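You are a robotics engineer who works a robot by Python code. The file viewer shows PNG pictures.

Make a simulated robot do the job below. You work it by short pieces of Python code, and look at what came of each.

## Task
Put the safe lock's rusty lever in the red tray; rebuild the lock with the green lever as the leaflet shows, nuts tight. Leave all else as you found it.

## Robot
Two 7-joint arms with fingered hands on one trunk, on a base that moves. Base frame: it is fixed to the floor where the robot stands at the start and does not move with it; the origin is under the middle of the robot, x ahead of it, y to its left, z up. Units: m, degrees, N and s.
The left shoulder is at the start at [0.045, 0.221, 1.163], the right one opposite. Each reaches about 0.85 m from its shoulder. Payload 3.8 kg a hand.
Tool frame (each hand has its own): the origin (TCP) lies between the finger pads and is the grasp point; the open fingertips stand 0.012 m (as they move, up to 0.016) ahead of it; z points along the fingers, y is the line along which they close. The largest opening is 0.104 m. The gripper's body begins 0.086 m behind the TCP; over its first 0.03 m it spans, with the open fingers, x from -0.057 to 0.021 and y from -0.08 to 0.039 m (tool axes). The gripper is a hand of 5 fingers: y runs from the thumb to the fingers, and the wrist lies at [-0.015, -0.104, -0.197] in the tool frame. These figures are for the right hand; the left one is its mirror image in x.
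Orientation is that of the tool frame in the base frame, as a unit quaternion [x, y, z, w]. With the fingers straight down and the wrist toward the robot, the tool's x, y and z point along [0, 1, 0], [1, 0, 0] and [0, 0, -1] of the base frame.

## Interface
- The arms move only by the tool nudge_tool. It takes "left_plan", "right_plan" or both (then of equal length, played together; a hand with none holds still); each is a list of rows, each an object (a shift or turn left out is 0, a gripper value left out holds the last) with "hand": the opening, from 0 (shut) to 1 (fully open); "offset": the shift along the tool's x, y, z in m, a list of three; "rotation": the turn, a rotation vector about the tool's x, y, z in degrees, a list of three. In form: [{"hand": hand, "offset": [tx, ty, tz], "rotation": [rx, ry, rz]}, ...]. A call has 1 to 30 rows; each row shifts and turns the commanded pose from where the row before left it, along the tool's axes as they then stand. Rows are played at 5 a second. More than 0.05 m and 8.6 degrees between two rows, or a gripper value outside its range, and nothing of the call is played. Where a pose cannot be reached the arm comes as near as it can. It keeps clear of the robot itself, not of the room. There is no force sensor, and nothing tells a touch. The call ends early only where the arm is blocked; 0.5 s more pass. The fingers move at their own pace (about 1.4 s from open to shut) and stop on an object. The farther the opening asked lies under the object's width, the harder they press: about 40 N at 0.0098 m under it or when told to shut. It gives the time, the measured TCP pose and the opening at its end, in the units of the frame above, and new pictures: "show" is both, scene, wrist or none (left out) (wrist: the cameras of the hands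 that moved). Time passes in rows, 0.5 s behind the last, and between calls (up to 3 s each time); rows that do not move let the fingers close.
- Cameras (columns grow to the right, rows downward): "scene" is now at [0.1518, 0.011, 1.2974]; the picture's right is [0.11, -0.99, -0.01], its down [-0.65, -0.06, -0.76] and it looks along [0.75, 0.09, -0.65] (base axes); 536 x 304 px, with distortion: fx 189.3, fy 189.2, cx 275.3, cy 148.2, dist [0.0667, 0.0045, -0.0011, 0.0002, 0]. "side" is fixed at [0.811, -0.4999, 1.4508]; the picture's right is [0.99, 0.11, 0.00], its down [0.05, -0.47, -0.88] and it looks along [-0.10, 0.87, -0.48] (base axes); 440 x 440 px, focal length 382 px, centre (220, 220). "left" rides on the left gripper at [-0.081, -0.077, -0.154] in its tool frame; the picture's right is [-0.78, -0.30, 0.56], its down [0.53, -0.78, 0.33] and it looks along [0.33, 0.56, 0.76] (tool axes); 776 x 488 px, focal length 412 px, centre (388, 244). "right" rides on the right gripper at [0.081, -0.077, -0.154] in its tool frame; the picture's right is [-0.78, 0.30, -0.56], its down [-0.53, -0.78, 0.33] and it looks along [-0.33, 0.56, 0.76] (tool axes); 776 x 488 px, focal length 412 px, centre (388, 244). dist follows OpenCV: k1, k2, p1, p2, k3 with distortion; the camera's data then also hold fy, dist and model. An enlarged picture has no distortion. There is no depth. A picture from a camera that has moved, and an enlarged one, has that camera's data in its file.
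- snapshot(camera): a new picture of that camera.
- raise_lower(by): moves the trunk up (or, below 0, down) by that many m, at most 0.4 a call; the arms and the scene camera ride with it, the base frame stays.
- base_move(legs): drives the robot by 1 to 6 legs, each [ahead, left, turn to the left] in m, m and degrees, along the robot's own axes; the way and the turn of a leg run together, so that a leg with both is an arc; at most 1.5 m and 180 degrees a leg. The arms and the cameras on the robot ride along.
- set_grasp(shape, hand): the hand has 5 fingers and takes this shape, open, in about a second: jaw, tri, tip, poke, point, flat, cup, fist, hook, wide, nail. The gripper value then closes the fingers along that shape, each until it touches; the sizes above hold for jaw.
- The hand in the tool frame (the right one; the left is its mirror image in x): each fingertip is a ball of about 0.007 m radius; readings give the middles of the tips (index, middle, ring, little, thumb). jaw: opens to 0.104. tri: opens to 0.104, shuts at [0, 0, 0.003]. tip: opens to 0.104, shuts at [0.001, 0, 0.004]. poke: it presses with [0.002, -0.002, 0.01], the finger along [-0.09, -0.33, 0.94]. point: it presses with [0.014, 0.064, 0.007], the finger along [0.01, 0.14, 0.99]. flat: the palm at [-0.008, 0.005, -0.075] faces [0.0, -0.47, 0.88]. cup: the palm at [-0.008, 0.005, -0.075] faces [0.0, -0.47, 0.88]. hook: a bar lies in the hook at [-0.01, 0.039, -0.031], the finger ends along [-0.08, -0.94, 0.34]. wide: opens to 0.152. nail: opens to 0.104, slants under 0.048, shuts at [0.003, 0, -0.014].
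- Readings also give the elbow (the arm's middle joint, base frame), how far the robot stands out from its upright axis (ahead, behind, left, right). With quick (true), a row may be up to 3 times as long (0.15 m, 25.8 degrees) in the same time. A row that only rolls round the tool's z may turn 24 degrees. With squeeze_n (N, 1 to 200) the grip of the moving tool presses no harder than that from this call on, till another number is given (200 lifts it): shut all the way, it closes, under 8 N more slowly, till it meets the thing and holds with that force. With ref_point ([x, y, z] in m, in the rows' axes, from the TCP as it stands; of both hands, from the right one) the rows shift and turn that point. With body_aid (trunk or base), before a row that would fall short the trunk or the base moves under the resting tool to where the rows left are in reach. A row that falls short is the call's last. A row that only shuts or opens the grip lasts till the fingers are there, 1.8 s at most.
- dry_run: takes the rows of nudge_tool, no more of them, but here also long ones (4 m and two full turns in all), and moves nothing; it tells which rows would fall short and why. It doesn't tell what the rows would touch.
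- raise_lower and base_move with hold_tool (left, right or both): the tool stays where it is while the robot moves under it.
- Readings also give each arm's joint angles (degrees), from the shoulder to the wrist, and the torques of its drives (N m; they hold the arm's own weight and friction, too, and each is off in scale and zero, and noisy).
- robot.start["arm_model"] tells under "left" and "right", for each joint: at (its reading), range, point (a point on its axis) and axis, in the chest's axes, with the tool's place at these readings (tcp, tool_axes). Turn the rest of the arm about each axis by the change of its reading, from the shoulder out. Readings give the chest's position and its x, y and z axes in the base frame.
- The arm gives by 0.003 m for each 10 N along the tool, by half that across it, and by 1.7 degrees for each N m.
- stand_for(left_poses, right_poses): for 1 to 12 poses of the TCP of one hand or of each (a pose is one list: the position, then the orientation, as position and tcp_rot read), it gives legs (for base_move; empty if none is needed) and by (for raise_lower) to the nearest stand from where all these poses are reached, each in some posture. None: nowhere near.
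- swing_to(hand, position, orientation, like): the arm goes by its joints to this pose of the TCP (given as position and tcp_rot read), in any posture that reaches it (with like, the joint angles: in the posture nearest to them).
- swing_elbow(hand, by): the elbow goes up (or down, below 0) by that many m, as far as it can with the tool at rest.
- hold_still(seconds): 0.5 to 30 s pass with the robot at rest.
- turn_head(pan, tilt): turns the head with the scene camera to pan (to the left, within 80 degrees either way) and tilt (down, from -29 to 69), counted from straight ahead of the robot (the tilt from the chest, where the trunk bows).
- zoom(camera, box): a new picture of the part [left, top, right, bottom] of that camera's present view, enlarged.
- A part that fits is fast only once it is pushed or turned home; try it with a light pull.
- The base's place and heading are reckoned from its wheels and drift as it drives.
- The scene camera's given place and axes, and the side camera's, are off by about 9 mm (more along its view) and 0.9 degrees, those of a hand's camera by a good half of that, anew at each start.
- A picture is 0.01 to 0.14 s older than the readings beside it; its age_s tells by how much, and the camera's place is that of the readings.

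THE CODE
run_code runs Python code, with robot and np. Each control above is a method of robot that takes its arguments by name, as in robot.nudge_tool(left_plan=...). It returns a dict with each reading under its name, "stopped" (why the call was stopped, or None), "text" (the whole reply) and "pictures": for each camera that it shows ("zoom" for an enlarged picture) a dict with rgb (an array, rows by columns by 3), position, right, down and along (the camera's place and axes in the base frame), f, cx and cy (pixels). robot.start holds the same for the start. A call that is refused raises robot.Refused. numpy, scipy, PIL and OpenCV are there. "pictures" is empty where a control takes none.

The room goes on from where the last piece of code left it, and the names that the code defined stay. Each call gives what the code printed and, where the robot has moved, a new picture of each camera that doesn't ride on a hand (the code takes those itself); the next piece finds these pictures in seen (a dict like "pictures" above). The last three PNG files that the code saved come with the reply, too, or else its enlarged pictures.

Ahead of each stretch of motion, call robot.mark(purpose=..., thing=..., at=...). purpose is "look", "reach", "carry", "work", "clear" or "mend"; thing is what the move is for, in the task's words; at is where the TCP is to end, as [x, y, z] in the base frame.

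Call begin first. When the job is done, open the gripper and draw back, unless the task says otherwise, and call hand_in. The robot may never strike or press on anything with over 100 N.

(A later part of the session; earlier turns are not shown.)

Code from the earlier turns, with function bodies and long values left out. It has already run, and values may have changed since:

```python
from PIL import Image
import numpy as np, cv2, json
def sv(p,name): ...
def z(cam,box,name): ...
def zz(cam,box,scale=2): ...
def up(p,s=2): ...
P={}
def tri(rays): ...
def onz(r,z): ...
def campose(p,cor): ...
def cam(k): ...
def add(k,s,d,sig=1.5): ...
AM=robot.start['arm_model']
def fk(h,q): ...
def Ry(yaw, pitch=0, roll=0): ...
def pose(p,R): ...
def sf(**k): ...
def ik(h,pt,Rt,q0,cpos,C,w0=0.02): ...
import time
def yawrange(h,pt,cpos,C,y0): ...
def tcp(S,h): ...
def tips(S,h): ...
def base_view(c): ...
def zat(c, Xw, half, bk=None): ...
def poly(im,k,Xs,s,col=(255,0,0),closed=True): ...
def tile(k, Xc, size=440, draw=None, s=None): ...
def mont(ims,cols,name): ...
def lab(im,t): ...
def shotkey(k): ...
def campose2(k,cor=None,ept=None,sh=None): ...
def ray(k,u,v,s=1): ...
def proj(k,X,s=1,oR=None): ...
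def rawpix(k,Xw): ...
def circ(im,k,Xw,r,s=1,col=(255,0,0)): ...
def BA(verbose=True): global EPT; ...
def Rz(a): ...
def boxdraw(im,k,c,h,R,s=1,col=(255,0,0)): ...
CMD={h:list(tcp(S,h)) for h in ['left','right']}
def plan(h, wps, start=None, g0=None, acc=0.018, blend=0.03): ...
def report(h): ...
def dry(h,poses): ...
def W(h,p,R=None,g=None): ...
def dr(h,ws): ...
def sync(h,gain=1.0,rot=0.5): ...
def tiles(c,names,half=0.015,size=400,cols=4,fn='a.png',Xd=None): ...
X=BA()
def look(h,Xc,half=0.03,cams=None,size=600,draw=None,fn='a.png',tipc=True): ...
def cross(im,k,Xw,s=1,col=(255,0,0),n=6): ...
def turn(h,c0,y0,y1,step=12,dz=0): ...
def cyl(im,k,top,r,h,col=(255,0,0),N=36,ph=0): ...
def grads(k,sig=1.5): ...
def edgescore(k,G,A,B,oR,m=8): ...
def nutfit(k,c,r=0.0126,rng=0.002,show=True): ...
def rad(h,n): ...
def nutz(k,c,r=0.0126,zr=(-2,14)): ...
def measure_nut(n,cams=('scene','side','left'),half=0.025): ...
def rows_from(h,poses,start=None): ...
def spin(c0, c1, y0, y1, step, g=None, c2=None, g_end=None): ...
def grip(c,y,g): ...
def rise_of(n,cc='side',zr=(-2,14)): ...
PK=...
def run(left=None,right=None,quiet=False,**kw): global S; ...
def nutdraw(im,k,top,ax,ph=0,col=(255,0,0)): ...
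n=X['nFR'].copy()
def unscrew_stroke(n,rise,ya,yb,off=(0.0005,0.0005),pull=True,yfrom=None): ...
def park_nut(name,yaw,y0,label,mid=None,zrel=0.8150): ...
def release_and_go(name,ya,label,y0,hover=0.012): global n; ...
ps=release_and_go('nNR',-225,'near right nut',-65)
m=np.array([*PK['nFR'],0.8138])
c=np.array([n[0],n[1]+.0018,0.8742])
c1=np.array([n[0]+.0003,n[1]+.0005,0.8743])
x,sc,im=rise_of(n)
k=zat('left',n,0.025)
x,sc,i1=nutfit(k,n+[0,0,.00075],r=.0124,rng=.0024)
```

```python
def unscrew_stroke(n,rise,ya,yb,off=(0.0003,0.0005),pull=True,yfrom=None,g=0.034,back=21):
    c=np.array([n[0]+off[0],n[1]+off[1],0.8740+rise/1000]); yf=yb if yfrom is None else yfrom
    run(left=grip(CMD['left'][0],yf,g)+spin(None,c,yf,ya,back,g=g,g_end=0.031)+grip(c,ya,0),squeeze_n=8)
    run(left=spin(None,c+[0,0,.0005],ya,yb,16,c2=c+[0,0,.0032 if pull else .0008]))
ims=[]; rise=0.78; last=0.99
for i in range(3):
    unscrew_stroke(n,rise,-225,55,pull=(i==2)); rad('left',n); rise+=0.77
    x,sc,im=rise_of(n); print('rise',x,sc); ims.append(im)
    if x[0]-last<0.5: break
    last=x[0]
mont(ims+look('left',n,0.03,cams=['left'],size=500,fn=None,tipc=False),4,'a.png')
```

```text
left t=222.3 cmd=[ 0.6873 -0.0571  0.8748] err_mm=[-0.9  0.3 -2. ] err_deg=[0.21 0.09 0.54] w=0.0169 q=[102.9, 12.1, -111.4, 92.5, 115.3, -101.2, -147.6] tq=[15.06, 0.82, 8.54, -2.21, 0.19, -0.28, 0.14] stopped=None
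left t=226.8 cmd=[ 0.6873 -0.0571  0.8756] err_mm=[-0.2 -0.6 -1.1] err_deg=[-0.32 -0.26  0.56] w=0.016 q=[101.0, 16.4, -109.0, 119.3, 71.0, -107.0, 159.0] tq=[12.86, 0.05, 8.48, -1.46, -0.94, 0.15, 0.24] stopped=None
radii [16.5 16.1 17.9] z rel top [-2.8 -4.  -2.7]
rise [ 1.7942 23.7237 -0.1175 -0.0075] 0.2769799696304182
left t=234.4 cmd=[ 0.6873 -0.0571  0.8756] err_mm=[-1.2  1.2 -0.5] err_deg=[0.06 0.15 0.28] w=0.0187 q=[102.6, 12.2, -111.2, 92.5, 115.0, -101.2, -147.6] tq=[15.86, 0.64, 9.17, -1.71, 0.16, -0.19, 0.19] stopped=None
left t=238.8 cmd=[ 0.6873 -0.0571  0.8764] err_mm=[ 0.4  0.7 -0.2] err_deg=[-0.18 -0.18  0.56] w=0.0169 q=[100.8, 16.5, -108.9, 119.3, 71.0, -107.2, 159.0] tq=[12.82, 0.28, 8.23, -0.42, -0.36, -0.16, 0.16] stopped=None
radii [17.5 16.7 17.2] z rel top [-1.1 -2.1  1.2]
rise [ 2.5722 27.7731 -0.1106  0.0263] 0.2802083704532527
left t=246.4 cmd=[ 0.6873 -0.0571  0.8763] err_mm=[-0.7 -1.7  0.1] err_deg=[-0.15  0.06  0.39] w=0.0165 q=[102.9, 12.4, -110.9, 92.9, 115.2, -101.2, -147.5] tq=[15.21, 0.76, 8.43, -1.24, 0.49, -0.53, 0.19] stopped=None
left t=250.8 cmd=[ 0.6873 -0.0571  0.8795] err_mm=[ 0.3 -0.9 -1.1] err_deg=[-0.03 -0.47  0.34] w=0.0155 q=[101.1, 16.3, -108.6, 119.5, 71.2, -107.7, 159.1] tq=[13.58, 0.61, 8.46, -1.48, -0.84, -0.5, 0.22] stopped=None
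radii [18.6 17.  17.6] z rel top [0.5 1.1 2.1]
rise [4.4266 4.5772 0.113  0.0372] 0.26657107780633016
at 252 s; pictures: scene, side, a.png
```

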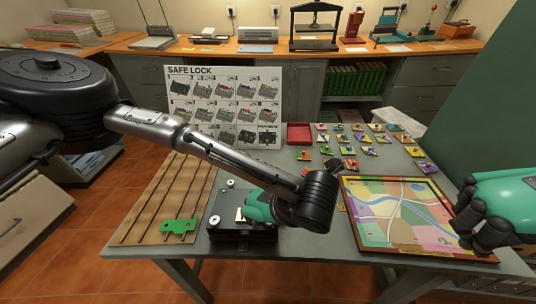

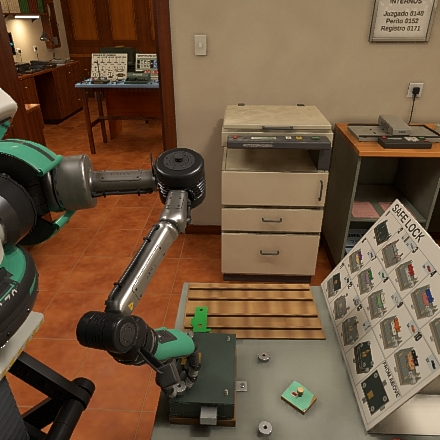

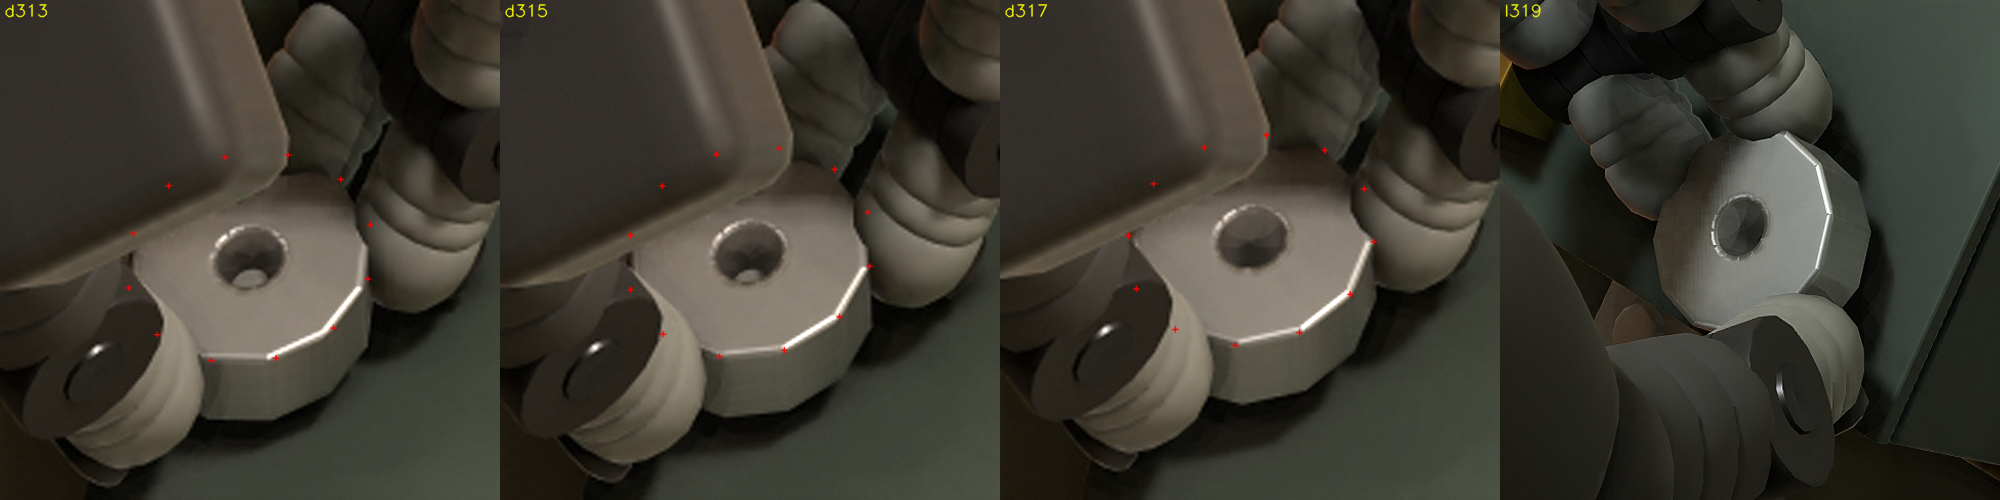

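```python
PK['nNR']=np.array([0.72,-0.16])
park_nut('nNR',-65,55,'near right nut',zrel=0.8152);
ps=release_and_go('nNL',-245,'near left nut',-65); print(len(ps))
c=np.array([n[0],n[1],0.8738])
dr('left',ps[2::3]+[W('left',c,Ry(y)) for y in (-245,-210,-170,-130,-90,-60,-45,-30,-15,0,15,30,45)])
```

```text
left t=257.2 cmd=[ 0.72   -0.16    0.8152] err_mm=[ 0.5 -1.4 -2.6] err_deg=[-0.2  -0.16  0.29] w=0.0164 q=[109.7, 21.5, -128.3, 112.8, 52.2, -24.1, 52.5] tq=[14.38, 1.46, 8.78, -1.02, -0.32, 0.43, 0.19] stopped=None
31
   left hand would fall short: row 18, 19, 20, 21, 22, 23 (row 18: joint 4 at its end (1 is at the shoulder); short by 0.001 m and 6.0 degrees; another posture of the arm reaches the last pose; with body_aid the robot looks for a place from which the rows are in reach)
at 258 s; pictures: scene, side, a.png
```

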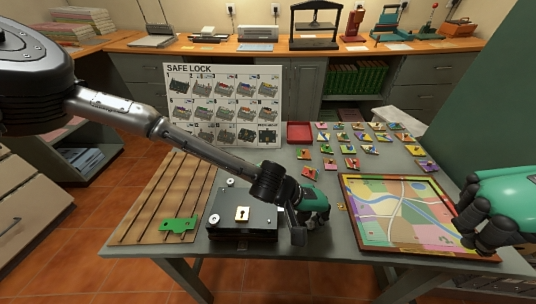

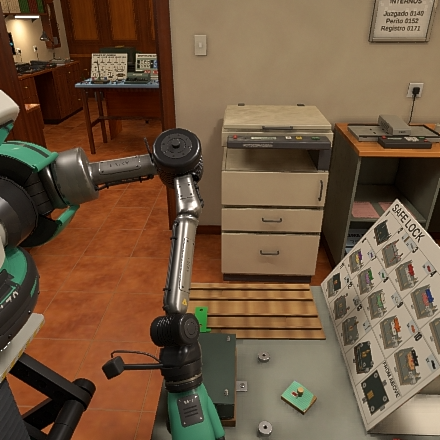

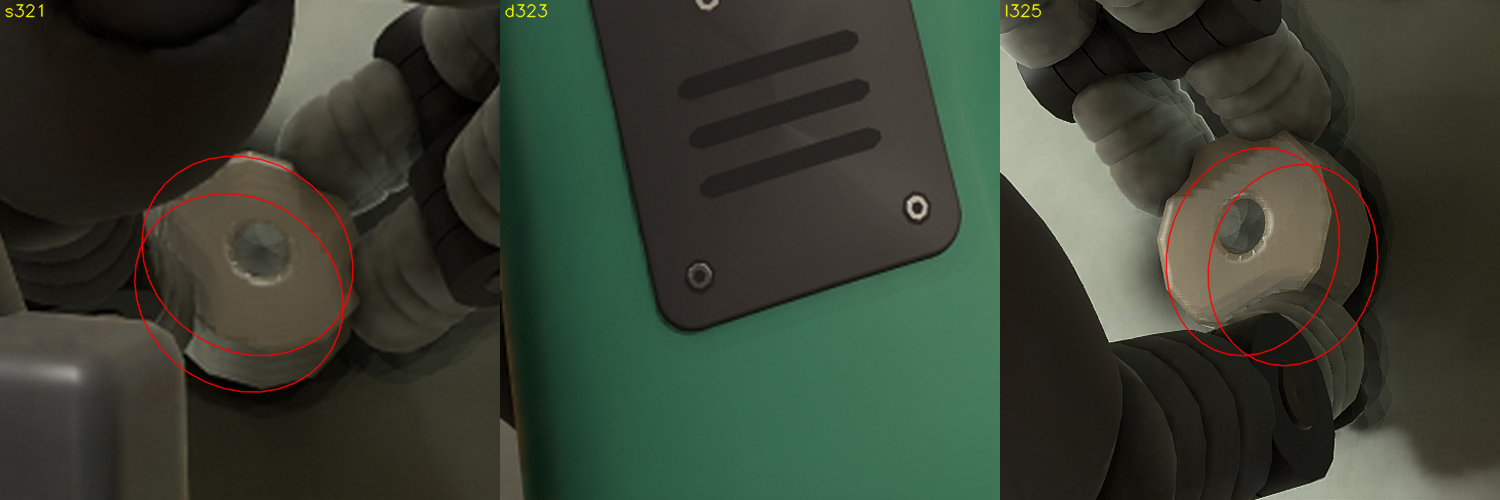

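```python
ps=release_and_go('nNL',-262,'near left nut',-65); print(len(ps))
dr('left',ps[2::3]+[ps[-1]]+[W('left',c,Ry(y)) for y in (-262,-230,-190,-150,-110,-70,-50,-44,-40,-36,-70,-120,-170,-220,-262,-268,-274,-280)])
```

```text
34
   left hand would fall short: row 11, 12, 13, 27, 28, 29, 30 (row 11: joint 6, 7 at its end (1 is at the shoulder); short by 0.005 m and 3.0 degrees; another posture of the arm reaches the last pose; with body_aid the robot looks for a place from which the rows are in reach)
at 260 s; pictures: scene, side
```

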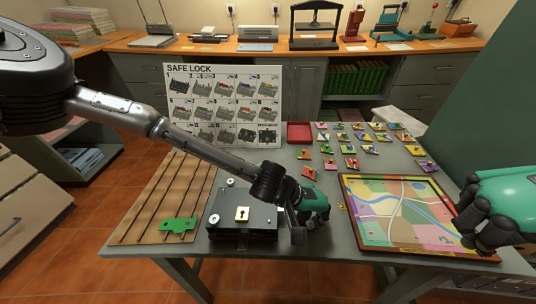

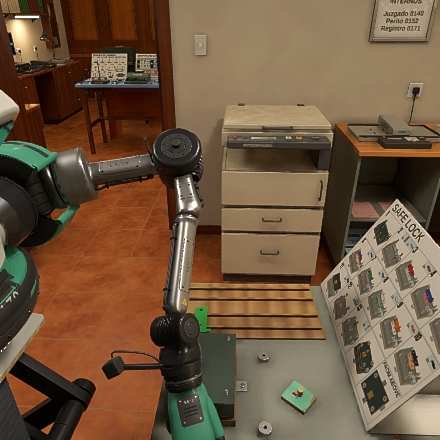

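```python
robot.mark(purpose='clear',thing='near right nut',at=[0.72,-0.16,0.895])
run(left=[W('left',CMD['left'][0],None,0.036)])
S=robot.raise_lower(by=0.08); print(S['text'])
sync('left',1.0,0.0); sync('right',1.0,0.0)
n=X['nNL'].copy(); c=np.array([n[0],n[1],0.8738]); ya=-235
ps=plan('left',[([.705,-.08,.91],Ry(-120),0.034),([n[0],n[1],.905],Ry(ya+12),0.034),([n[0]+.0003,n[1]+.0005,0.886],Ry(ya),0.034,0.012)],blend=0.015); print(len(ps))
dr('left',ps[2::3]+[W('left',c,Ry(y)) for y in (-235,-200,-160,-120,-80,-50,-30,-15,0,15,30,45,0,-50,-110,-170,-235)])
```

```text
left t=262.0 cmd=[ 0.72   -0.16    0.8152] err_mm=[ 0.3 -1.3 -2.3] err_deg=[ 0.05 -0.22  0.43] w=0.0355 q=[109.8, 21.6, -128.3, 112.8, 52.2, -24.2, 52.5] tq=[14.35, 1.05, 8.47, -1.33, -0.3, 0.45, 0.18] stopped=None
time: 263.6
left_position: [0.719, -0.1598, 0.8945]
left_tcp_rot: [0.976, 0.219, 0.001, -0.001]
left_gripper_width: 0.0355
left_shape: tri
left_fingertips: [[-0.0086, 0.0259, 0.004], [0.0094, 0.0256, 0.0038], [0.024, -0.0076, -0.0566], [0.0358, -0.0085, -0.0618], [0.0003, -0.026, 0.0033]]
left_joint angles: [75.7, 31.7, -97.9, 107.7, 57.8, -43.4, 21.0]
left_joint torques: [14.51, 0.64, 9.84, 2.23, -0.3, 0.61, 0.22]
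left_elbow: [0.5997, 0.2487, 1.166]
right_position: [0.62, -0.3601, 1.0781]
right_tcp_rot: [-0.011, 1.0, -0.001, -0.001]
right_gripper_width: 0.0003
right_shape: tri
right_fingertips: [[0.0066, -0.0031, 0.0017], [-0.0109, -0.0072, -0.0011], [-0.0247, -0.0052, -0.0637], [-0.036, -0.0061, -0.0692], [0.0001, 0.0121, -0.003]]
right_joint angles: [4.6, 58.6, 17.5, 128.5, 106.9, -101.8, -49.1]
right_joint torques: [5.23, 10.1, 8.31, 2.82, 0.81, 0.62, 0.13]
right_elbow: [0.3768, -0.5743, 1.1029]
trunk travel left (down, up): [-0.32, 0.136]
robot x, y, heading: [0.3227, -0.1016, -0.3]
stands out: [0.462, 0.365, 0.412, 0.553]
chest position: [0.3085, -0.0999, 1.2484]
chest axes: [[0.9987, -0.0035, -0.051], [0.0035, 1.0, 0.0001], [0.051, -0.0003, 0.9987]]
head pan, tilt: [6.3, 33.9]
27
   every row is in reach
at 264 s; pictures: scene, side
```

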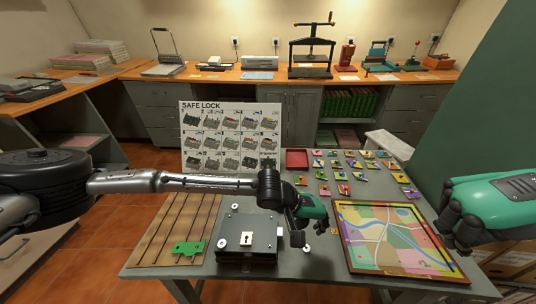

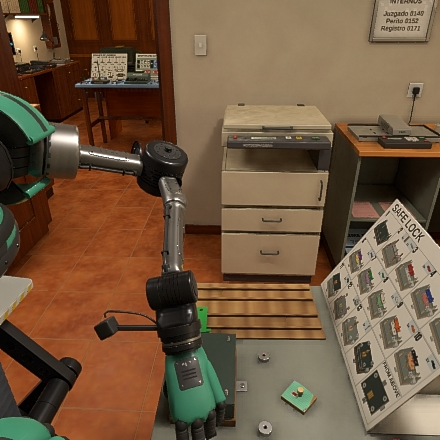

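```python
pR=tcp(S,'right')[0]
k=zat('right',pR+[0,0,-.03],0.07); im=tile(k,None,600); k2=zat('scene',pR+[0,0,-.03],0.07); im2=tile(k2,None,600); mont([lab(im,k),lab(im2,k2)],2,'a.png')
k=base_view('right'); sv(P[k],'b.png')
P['s900']=zz('scene',[300,170,536,304]); Image.fromarray(up(P['s900'],2.5)).save('c.png')
```

```text
at 267 s; pictures: a.png, b.png, c.png
```

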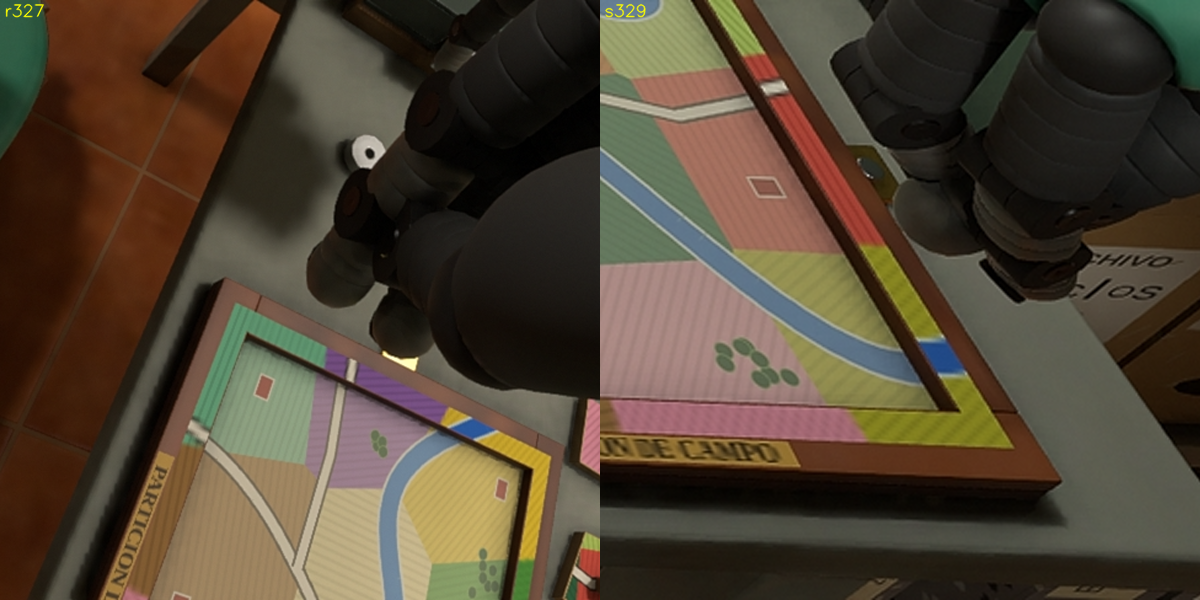

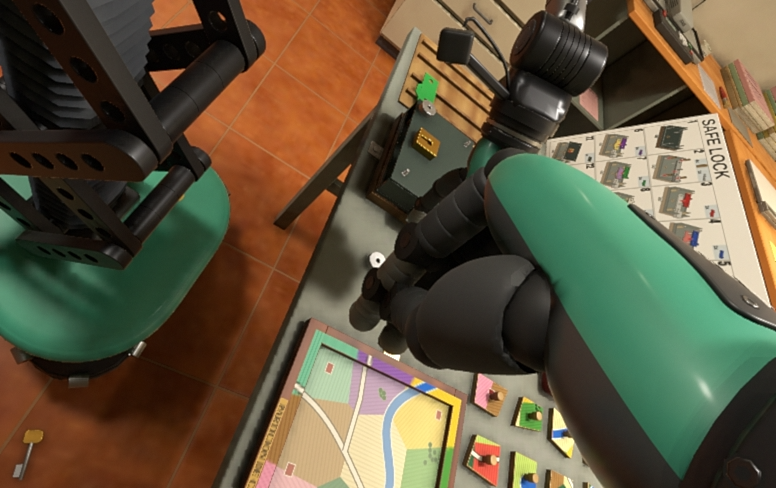

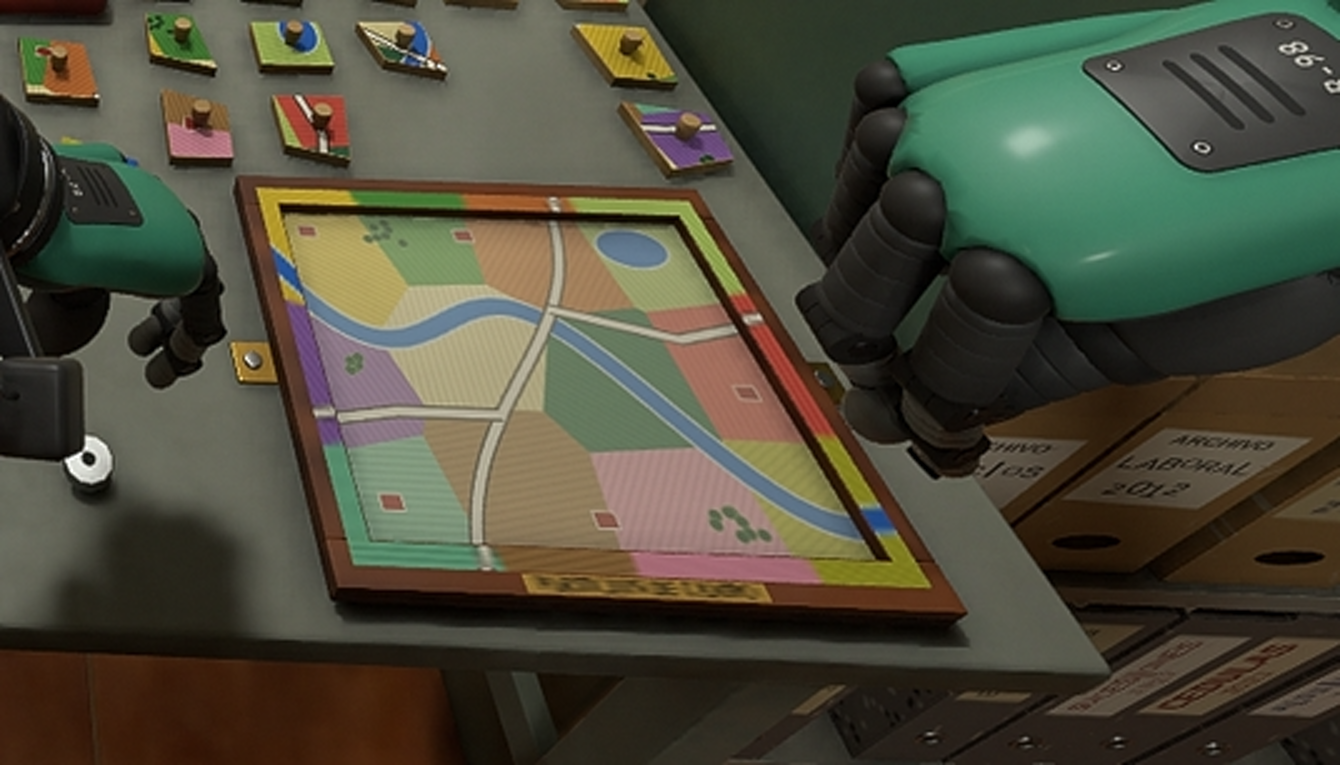

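```python
P['r901']=zz('right',[0,410,80,488]); Image.fromarray(up(P['r901'],2)).save('a.png')
kb=onz(ray('r330',33,436),0.004) if 'r330' in P else None
print([k for k in P if k[0]=='r'][-4:],kb)
print(onz(ray('r330',17,477),0.003))
for zt_ in (0.01,0.03,0.06,0.09,0.12,0.16,0.2):
    for pit in (0,-28):
        print(zt_,pit,end=' '); 
        r=robot.stand_for(right_poses=[pose([kb[0],kb[1],zt_],Ry(0,pit))]); print(r['text'].replace('\n',' '))
```

```text
['r326', 'r327', 'r330', 'r901'] [ 0.4703 -0.4979  0.004 ]
[ 0.4935 -0.571   0.003 ]
0.01 0 legs: None by: None
0.01 -28 legs: None by: None
0.03 0 legs: None by: None
0.03 -28 legs: None by: None
0.06 0 legs: None by: None
0.06 -28 legs: None by: None
0.09 0 legs: None by: None
0.09 -28 legs: [[-0.075, -0.15, 0.0]] by: -0.3
0.12 0 legs: [[-0.15, -0.15, 0.0]] by: -0.3
0.12 -28 legs: [[0.0, -0.075, 0.0]] by: -0.3
0.16 0 legs: [[-0.075, -0.15, 0.0]] by: -0.3
0.16 -28 legs: [[0.0, -0.075, 0.0]] by: -0.3
0.2 0 legs: [[-0.075, -0.15, 0.0]] by: -0.3
0.2 -28 legs: [[0.0, -0.075, 0.0]] by: -0.3
at 271 s; pictures: scene, side, a.png
```

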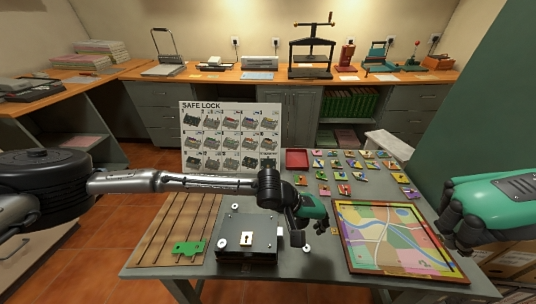

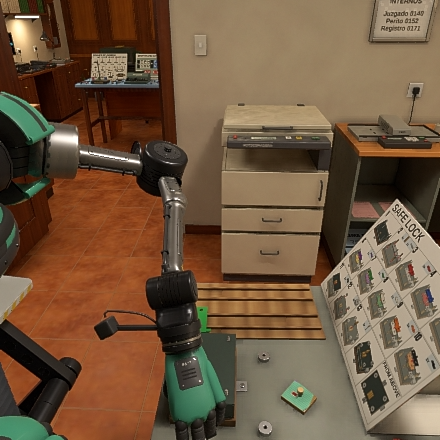

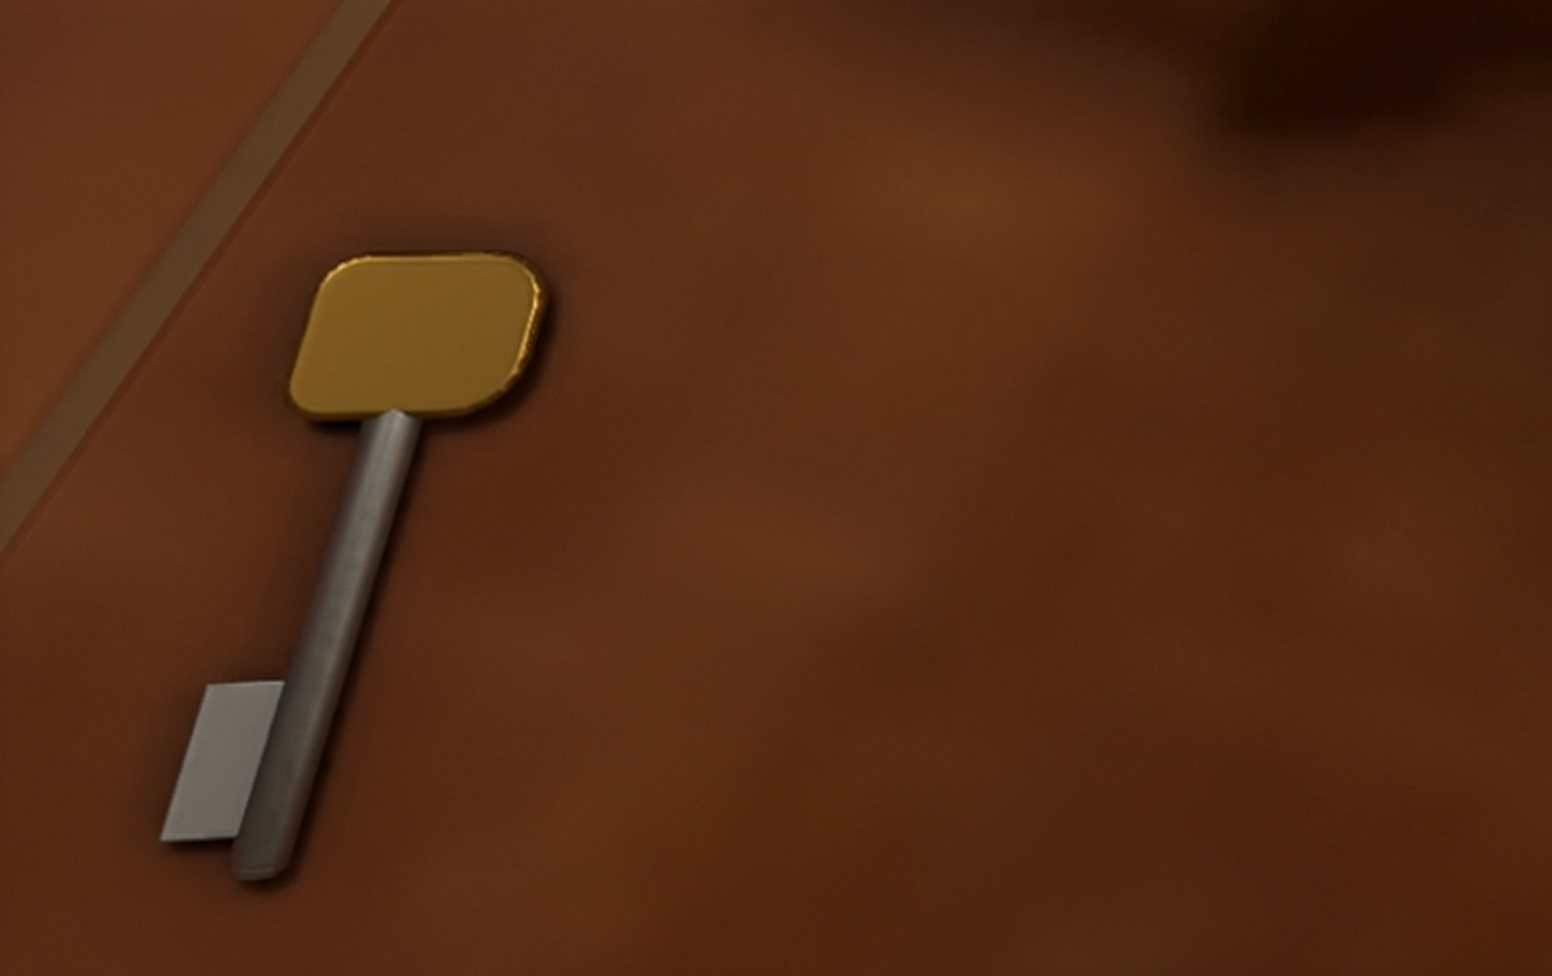

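```python
m=AM['right']; sh=np.array(m['point'][1]); 
q=np.array(m['at'],float); q[3]=2; p_,R_,pts_=fk('right',q); print('shoulder-wrist at full stretch',np.linalg.norm(pts_[5]-pts_[1]),'wrist-tcp',R_.T@(pts_[5]-p_))
def can(x,y,z_,R):
    r=robot.stand_for(right_poses=[pose([x,y,z_],R)]); return r['text'].replace('\n',' ')
t=time.time()
for z_ in (0.085,0.08,0.075,0.07,0.065):
    for dx,dy in ((0,0),(0.037,0),(0,0.037),(0.037,0.037)):
        s=can(0.47+dx,-0.5+dy,z_,Ry(0,-28))
        if 'None' not in s: print(z_,dx,dy,s)
print(time.time()-t)
r=robot.dry_run(right_plan=rows_from('right',[W('right',[.5,-.5,.7],Ry(45,-15)),W('right',[.47,-.48,.05],Ry(0,-28))])); print(r['text'])
```

```text
shoulder-wrist at full stretch 0.620853075499901 wrist-tcp [-0.015  -0.1044 -0.1972]
5.628980398178101
right hand would fall short: row 2 (row 2: the arm is stretched; short by 0.398 m and 29.0 degrees; no clear posture reaches the last pose from here; with body_aid the robot looks for a place from which the rows are in reach)
right fingertips at the last pose, as now bent (base frame): [[0.465, -0.473, 0.052], [0.462, -0.49, 0.056], [0.493, -0.505, 0.111], [0.495, -0.516, 0.116], [0.48, -0.48, 0.049]]
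at 274 s; pictures: scene, side
```

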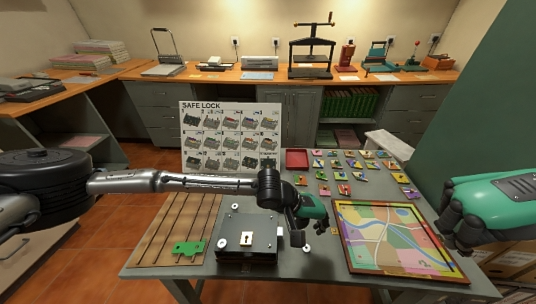

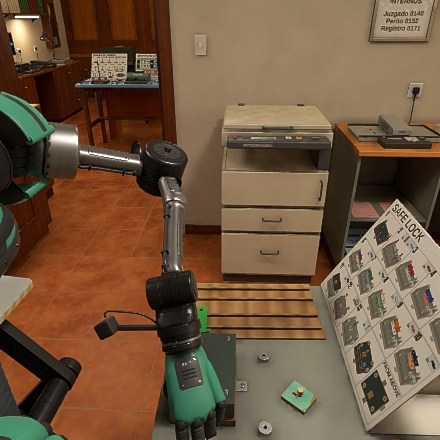

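```python
P['d901']=zz('side',[70,30,180,110]); Image.fromarray(up(P['d901'],2.5)).save('a.png')
A=zz('scene',[130,5,300,100]); B=zz('scene',[290,5,470,105]); Image.fromarray(np.vstack([up(A,2.5),up(B,2.5)])).save('b.png')
A=zz('scene',[0,40,170,200]); B=zz('scene',[330,90,440,160]); Image.fromarray(np.vstack([up(A,2.5),up(B,2.5)])).save('c.png')
```

```text
at 278 s; pictures: a.png, b.png, c.png
```

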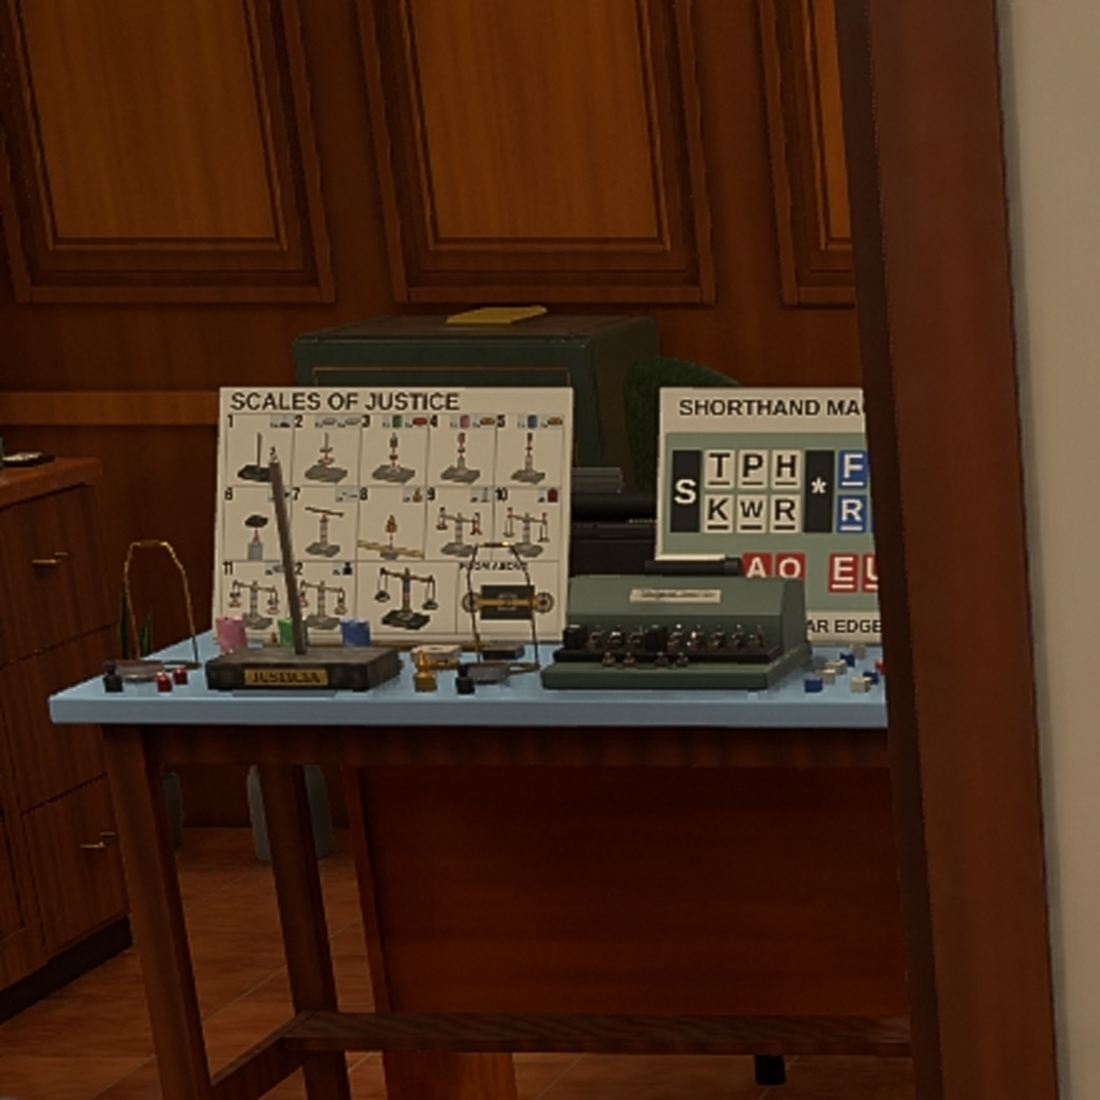

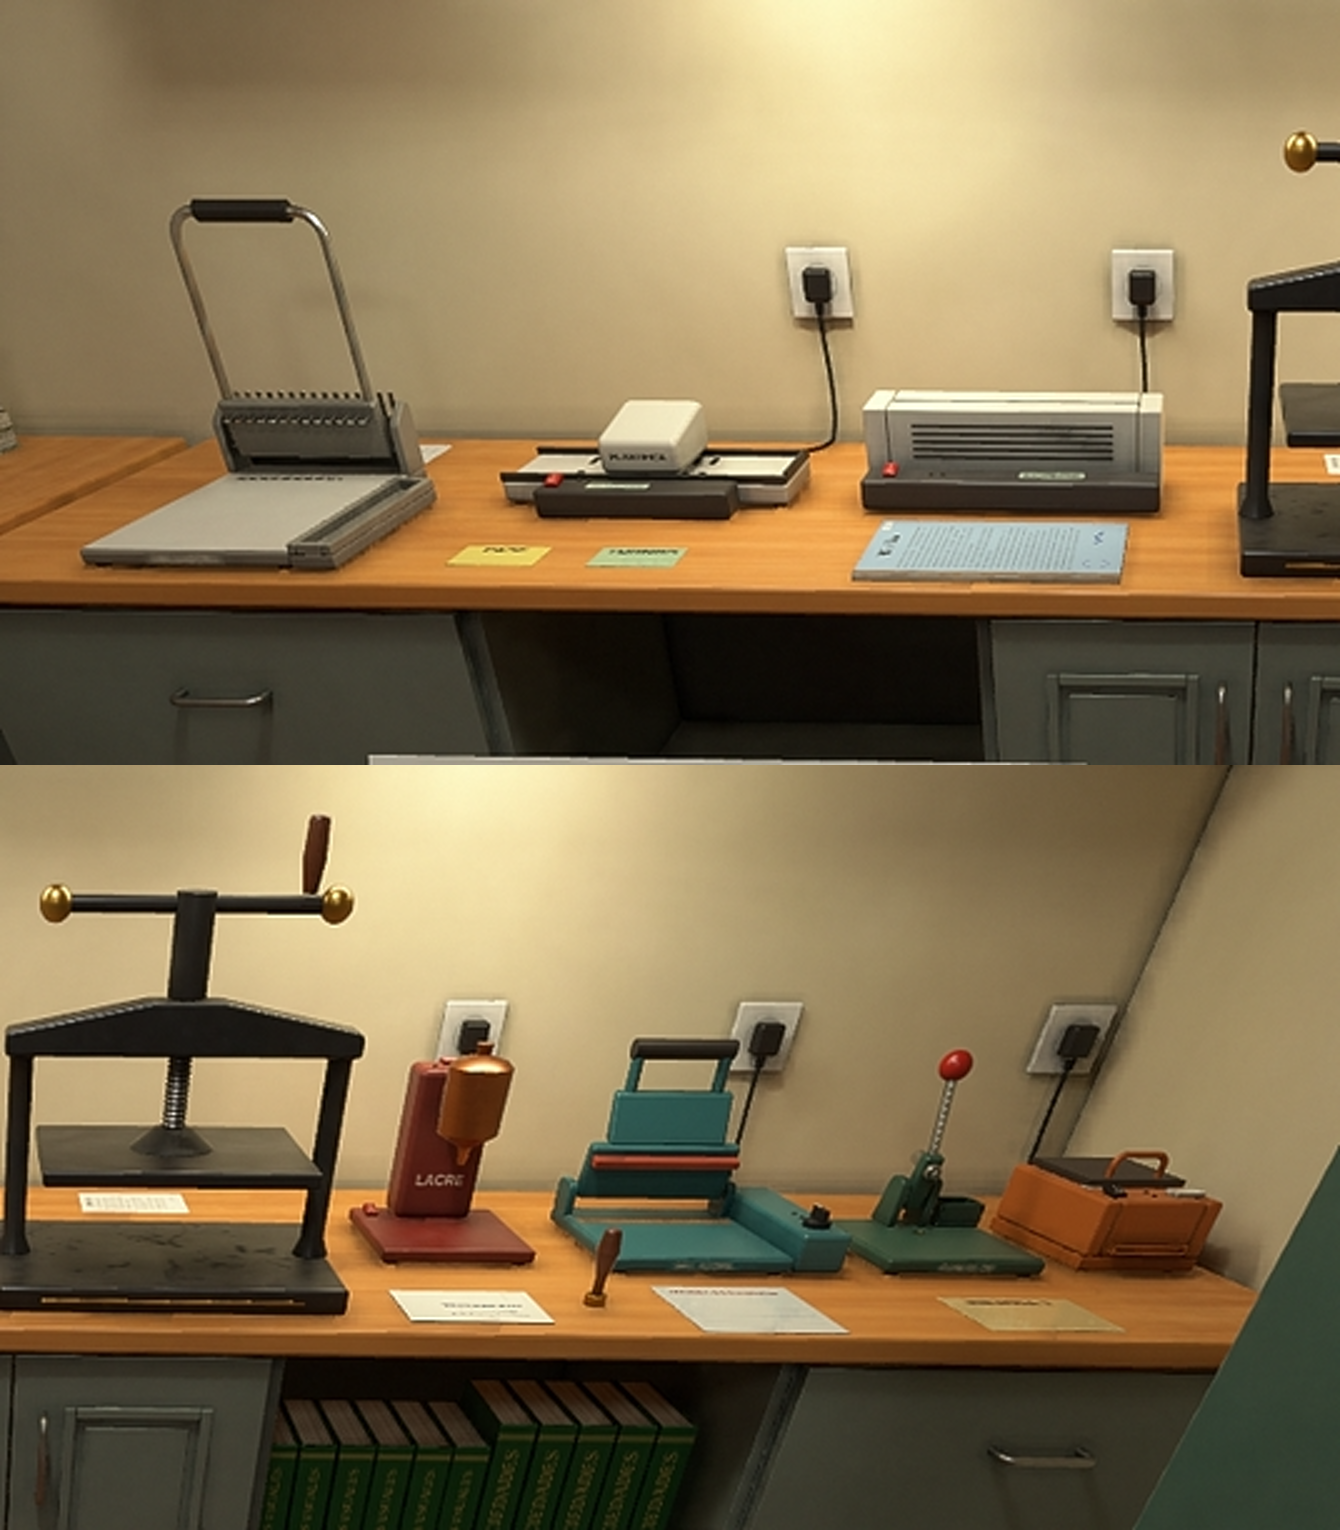

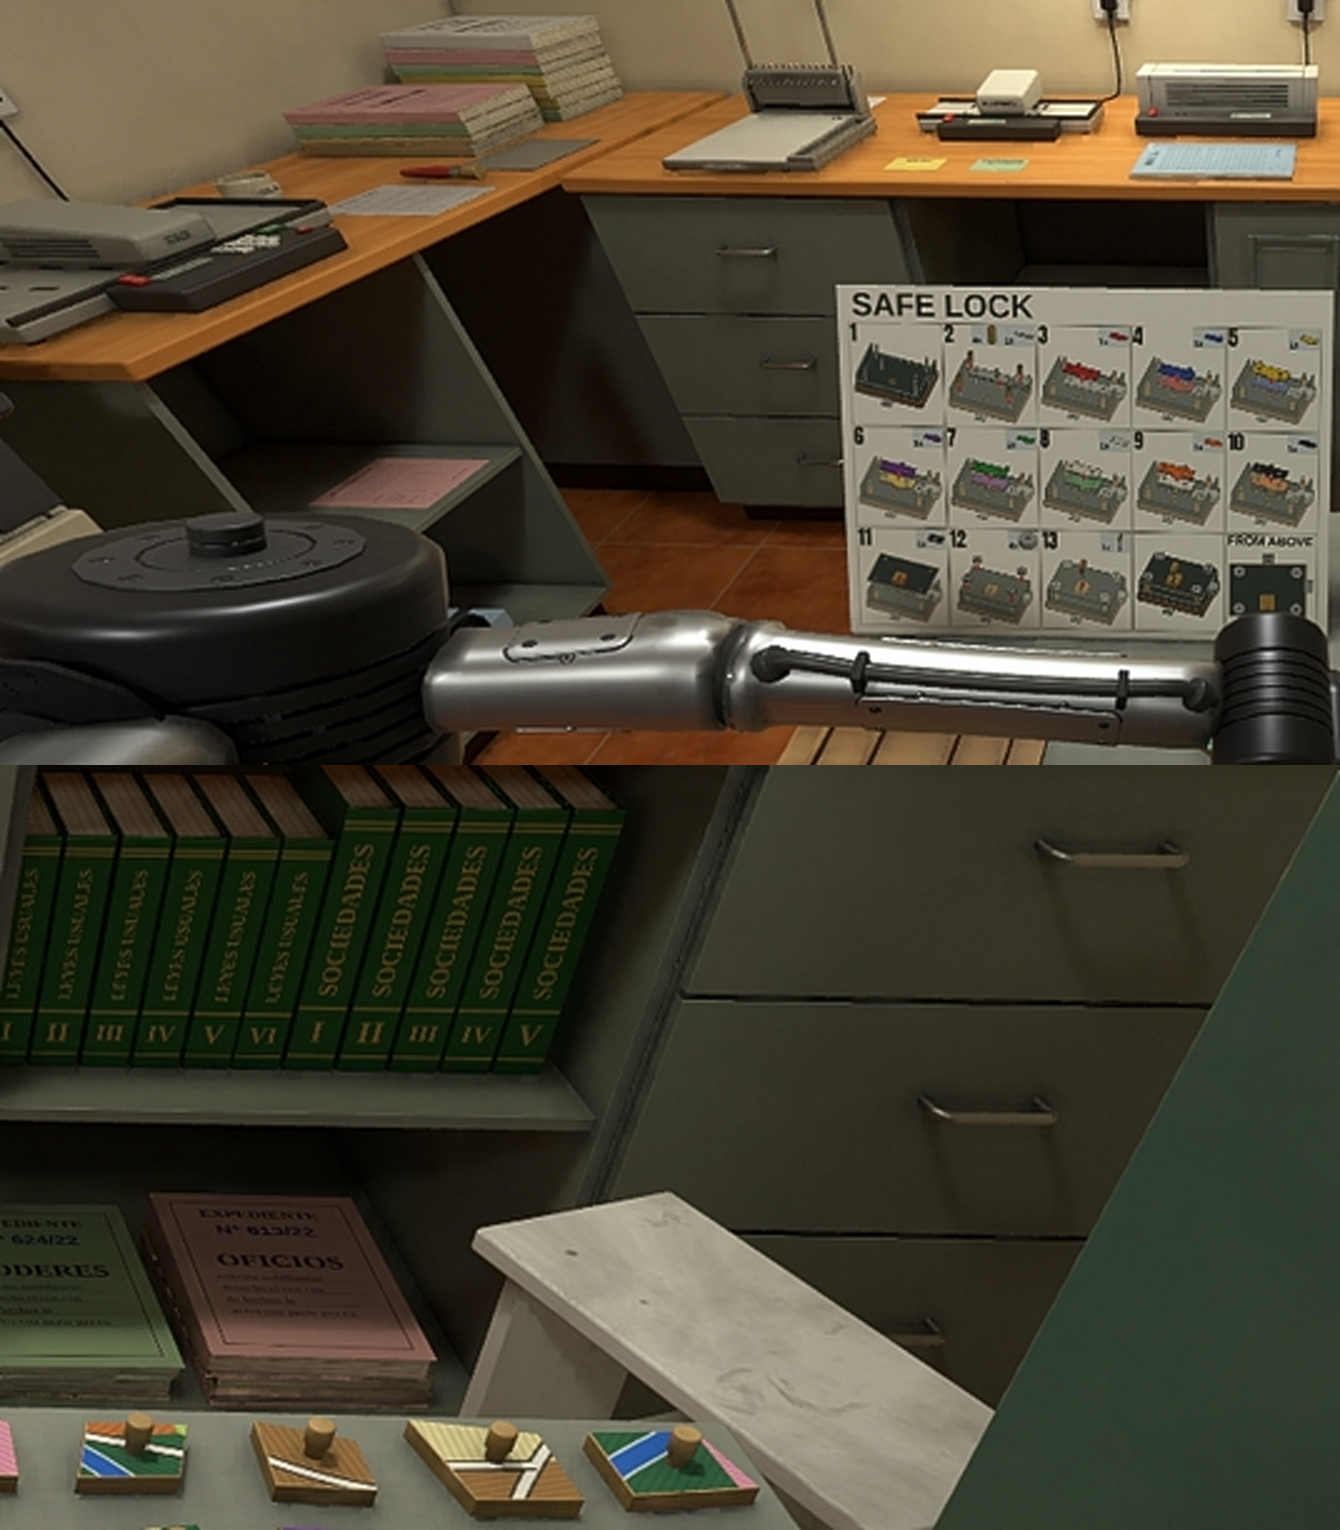

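```python
def warp(k,f,cx,cy,size):
    p=P[k]; s=f/p['f']; M=np.array([[s,0,cx-p['cx']*s],[0,s,cy-p['cy']*s]])
    return cv2.warpAffine(np.clip(p['rgb'].astype(float)*1.5,0,255).astype(np.uint8),M,size,flags=cv2.INTER_CUBIC)
ims=[]
for k in ['r149','r155','r173']:
    im=warp(k,2000,560,-20,(640,640)); ims.append(lab(im,k))
    for g in range(0,640,80): cv2.line(im,(g,0),(g,640),(0,120,255),1); cv2.line(im,(0,g),(640,g),(0,120,255),1)
mont(ims,3,'a.png')
for nm,uv,z_ in [('bowTL',(330,255),.006),('bowTR',(535,255),.006),('bowtopmid',(435,253),.006),('bowbot',(393,412),.006),('bowL',(303,335),.006),('bowR',(535,335),.006),('tip',(257,875),.003),('bitA',(207,685),.0045),('bitB',(162,839),.0045),('bitC',(238,834),.0045),('shL',(318,575),.003),('shR',(378,575),.003)]:
    print(nm,onz(ray('r901',*uv,2),z_))
```

```text
bowTL [ 0.4521 -0.4923  0.006 ]
bowTR [ 0.478  -0.4823  0.006 ]
bowtopmid [ 0.465 -0.487  0.006]
bowbot [ 0.4751 -0.5095  0.006 ]
bowL [ 0.4564 -0.5039  0.006 ]
bowR [ 0.4857 -0.4927  0.006 ]
tip [ 0.5012 -0.5732  0.003 ]
bitA [ 0.4776 -0.552   0.0045]
bitB [ 0.4863 -0.5726  0.0045]
bitC [ 0.4952 -0.5689  0.0045]
shL [ 0.481  -0.5337  0.003 ]
shR [ 0.4885 -0.531   0.003 ]
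at 278 s; pictures: a.png
```

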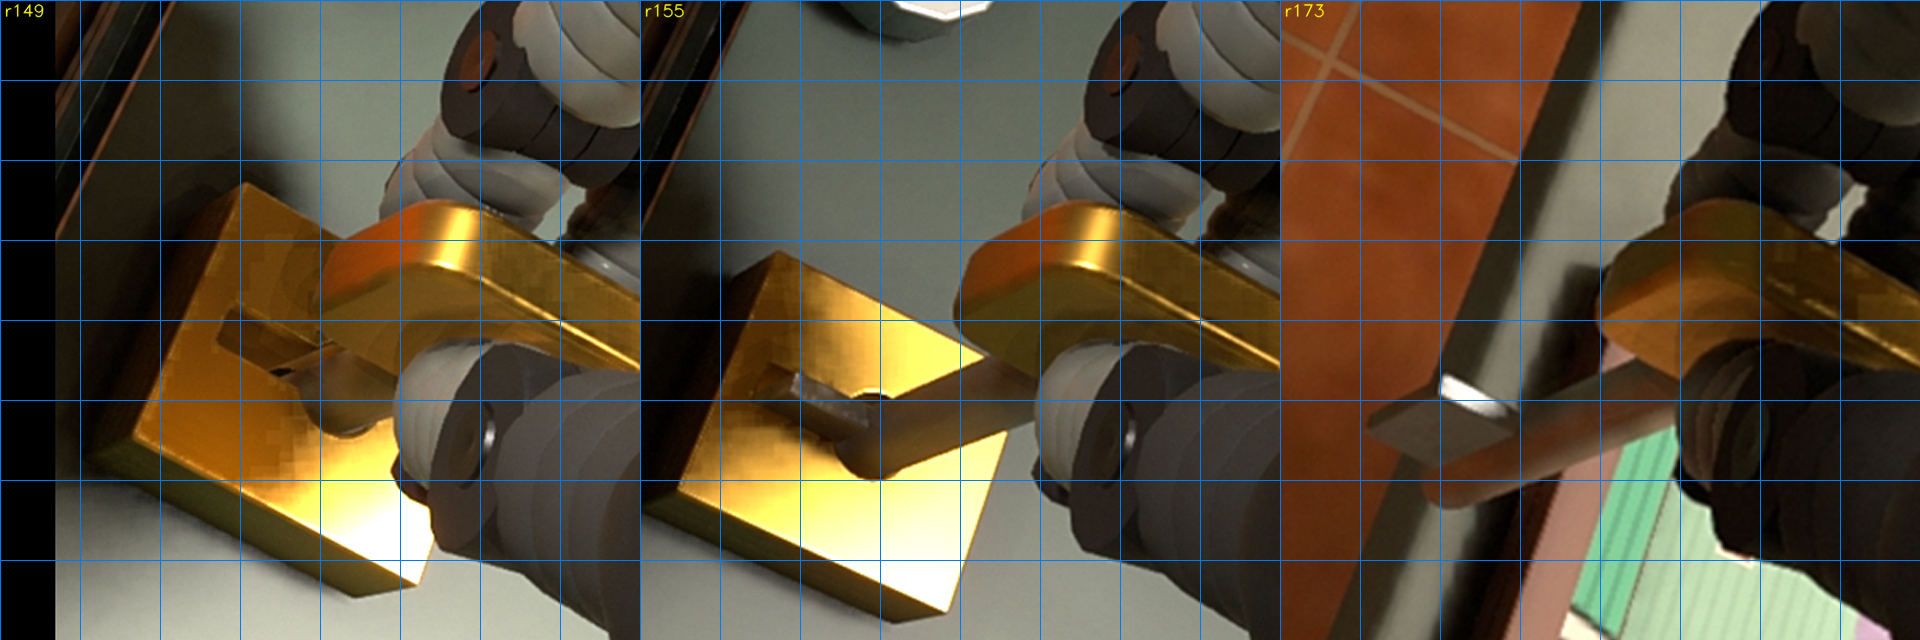

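```python
n=X['nNL'].copy()
robot.mark(purpose='reach',thing='near left nut',at=[float(n[0]),float(n[1]),0.874])
run(left=ps)
k=zat('left',n,0.025); tile(k,n,500); x,sc,i1=nutfit(k,n,r=.0124,rng=.0028); print(x,sc); print(S['chest position'])
mont([i1]+look('left',n,0.04,cams=['side','scene'],size=500,fn=None,draw=lambda im,k:cross(im,k,n)),3,'a.png')
```

```text
left t=283.8 cmd=[0.679  0.0704 0.886 ] err_mm=[-1.  -0.7 -2.5] err_deg=[0.11 0.03 0.17] w=0.0347 q=[85.8, 32.9, -109.3, 101.9, 89.5, -104.2, -163.2] tq=[14.77, 0.46, 7.96, 0.05, 0.29, -0.54, 0.16] stopped=None
[-0.3054  0.5216  3.1708] 0.40988731900308145
[0.308, -0.1004, 1.2496]
at 286 s; pictures: scene, side, a.png
```

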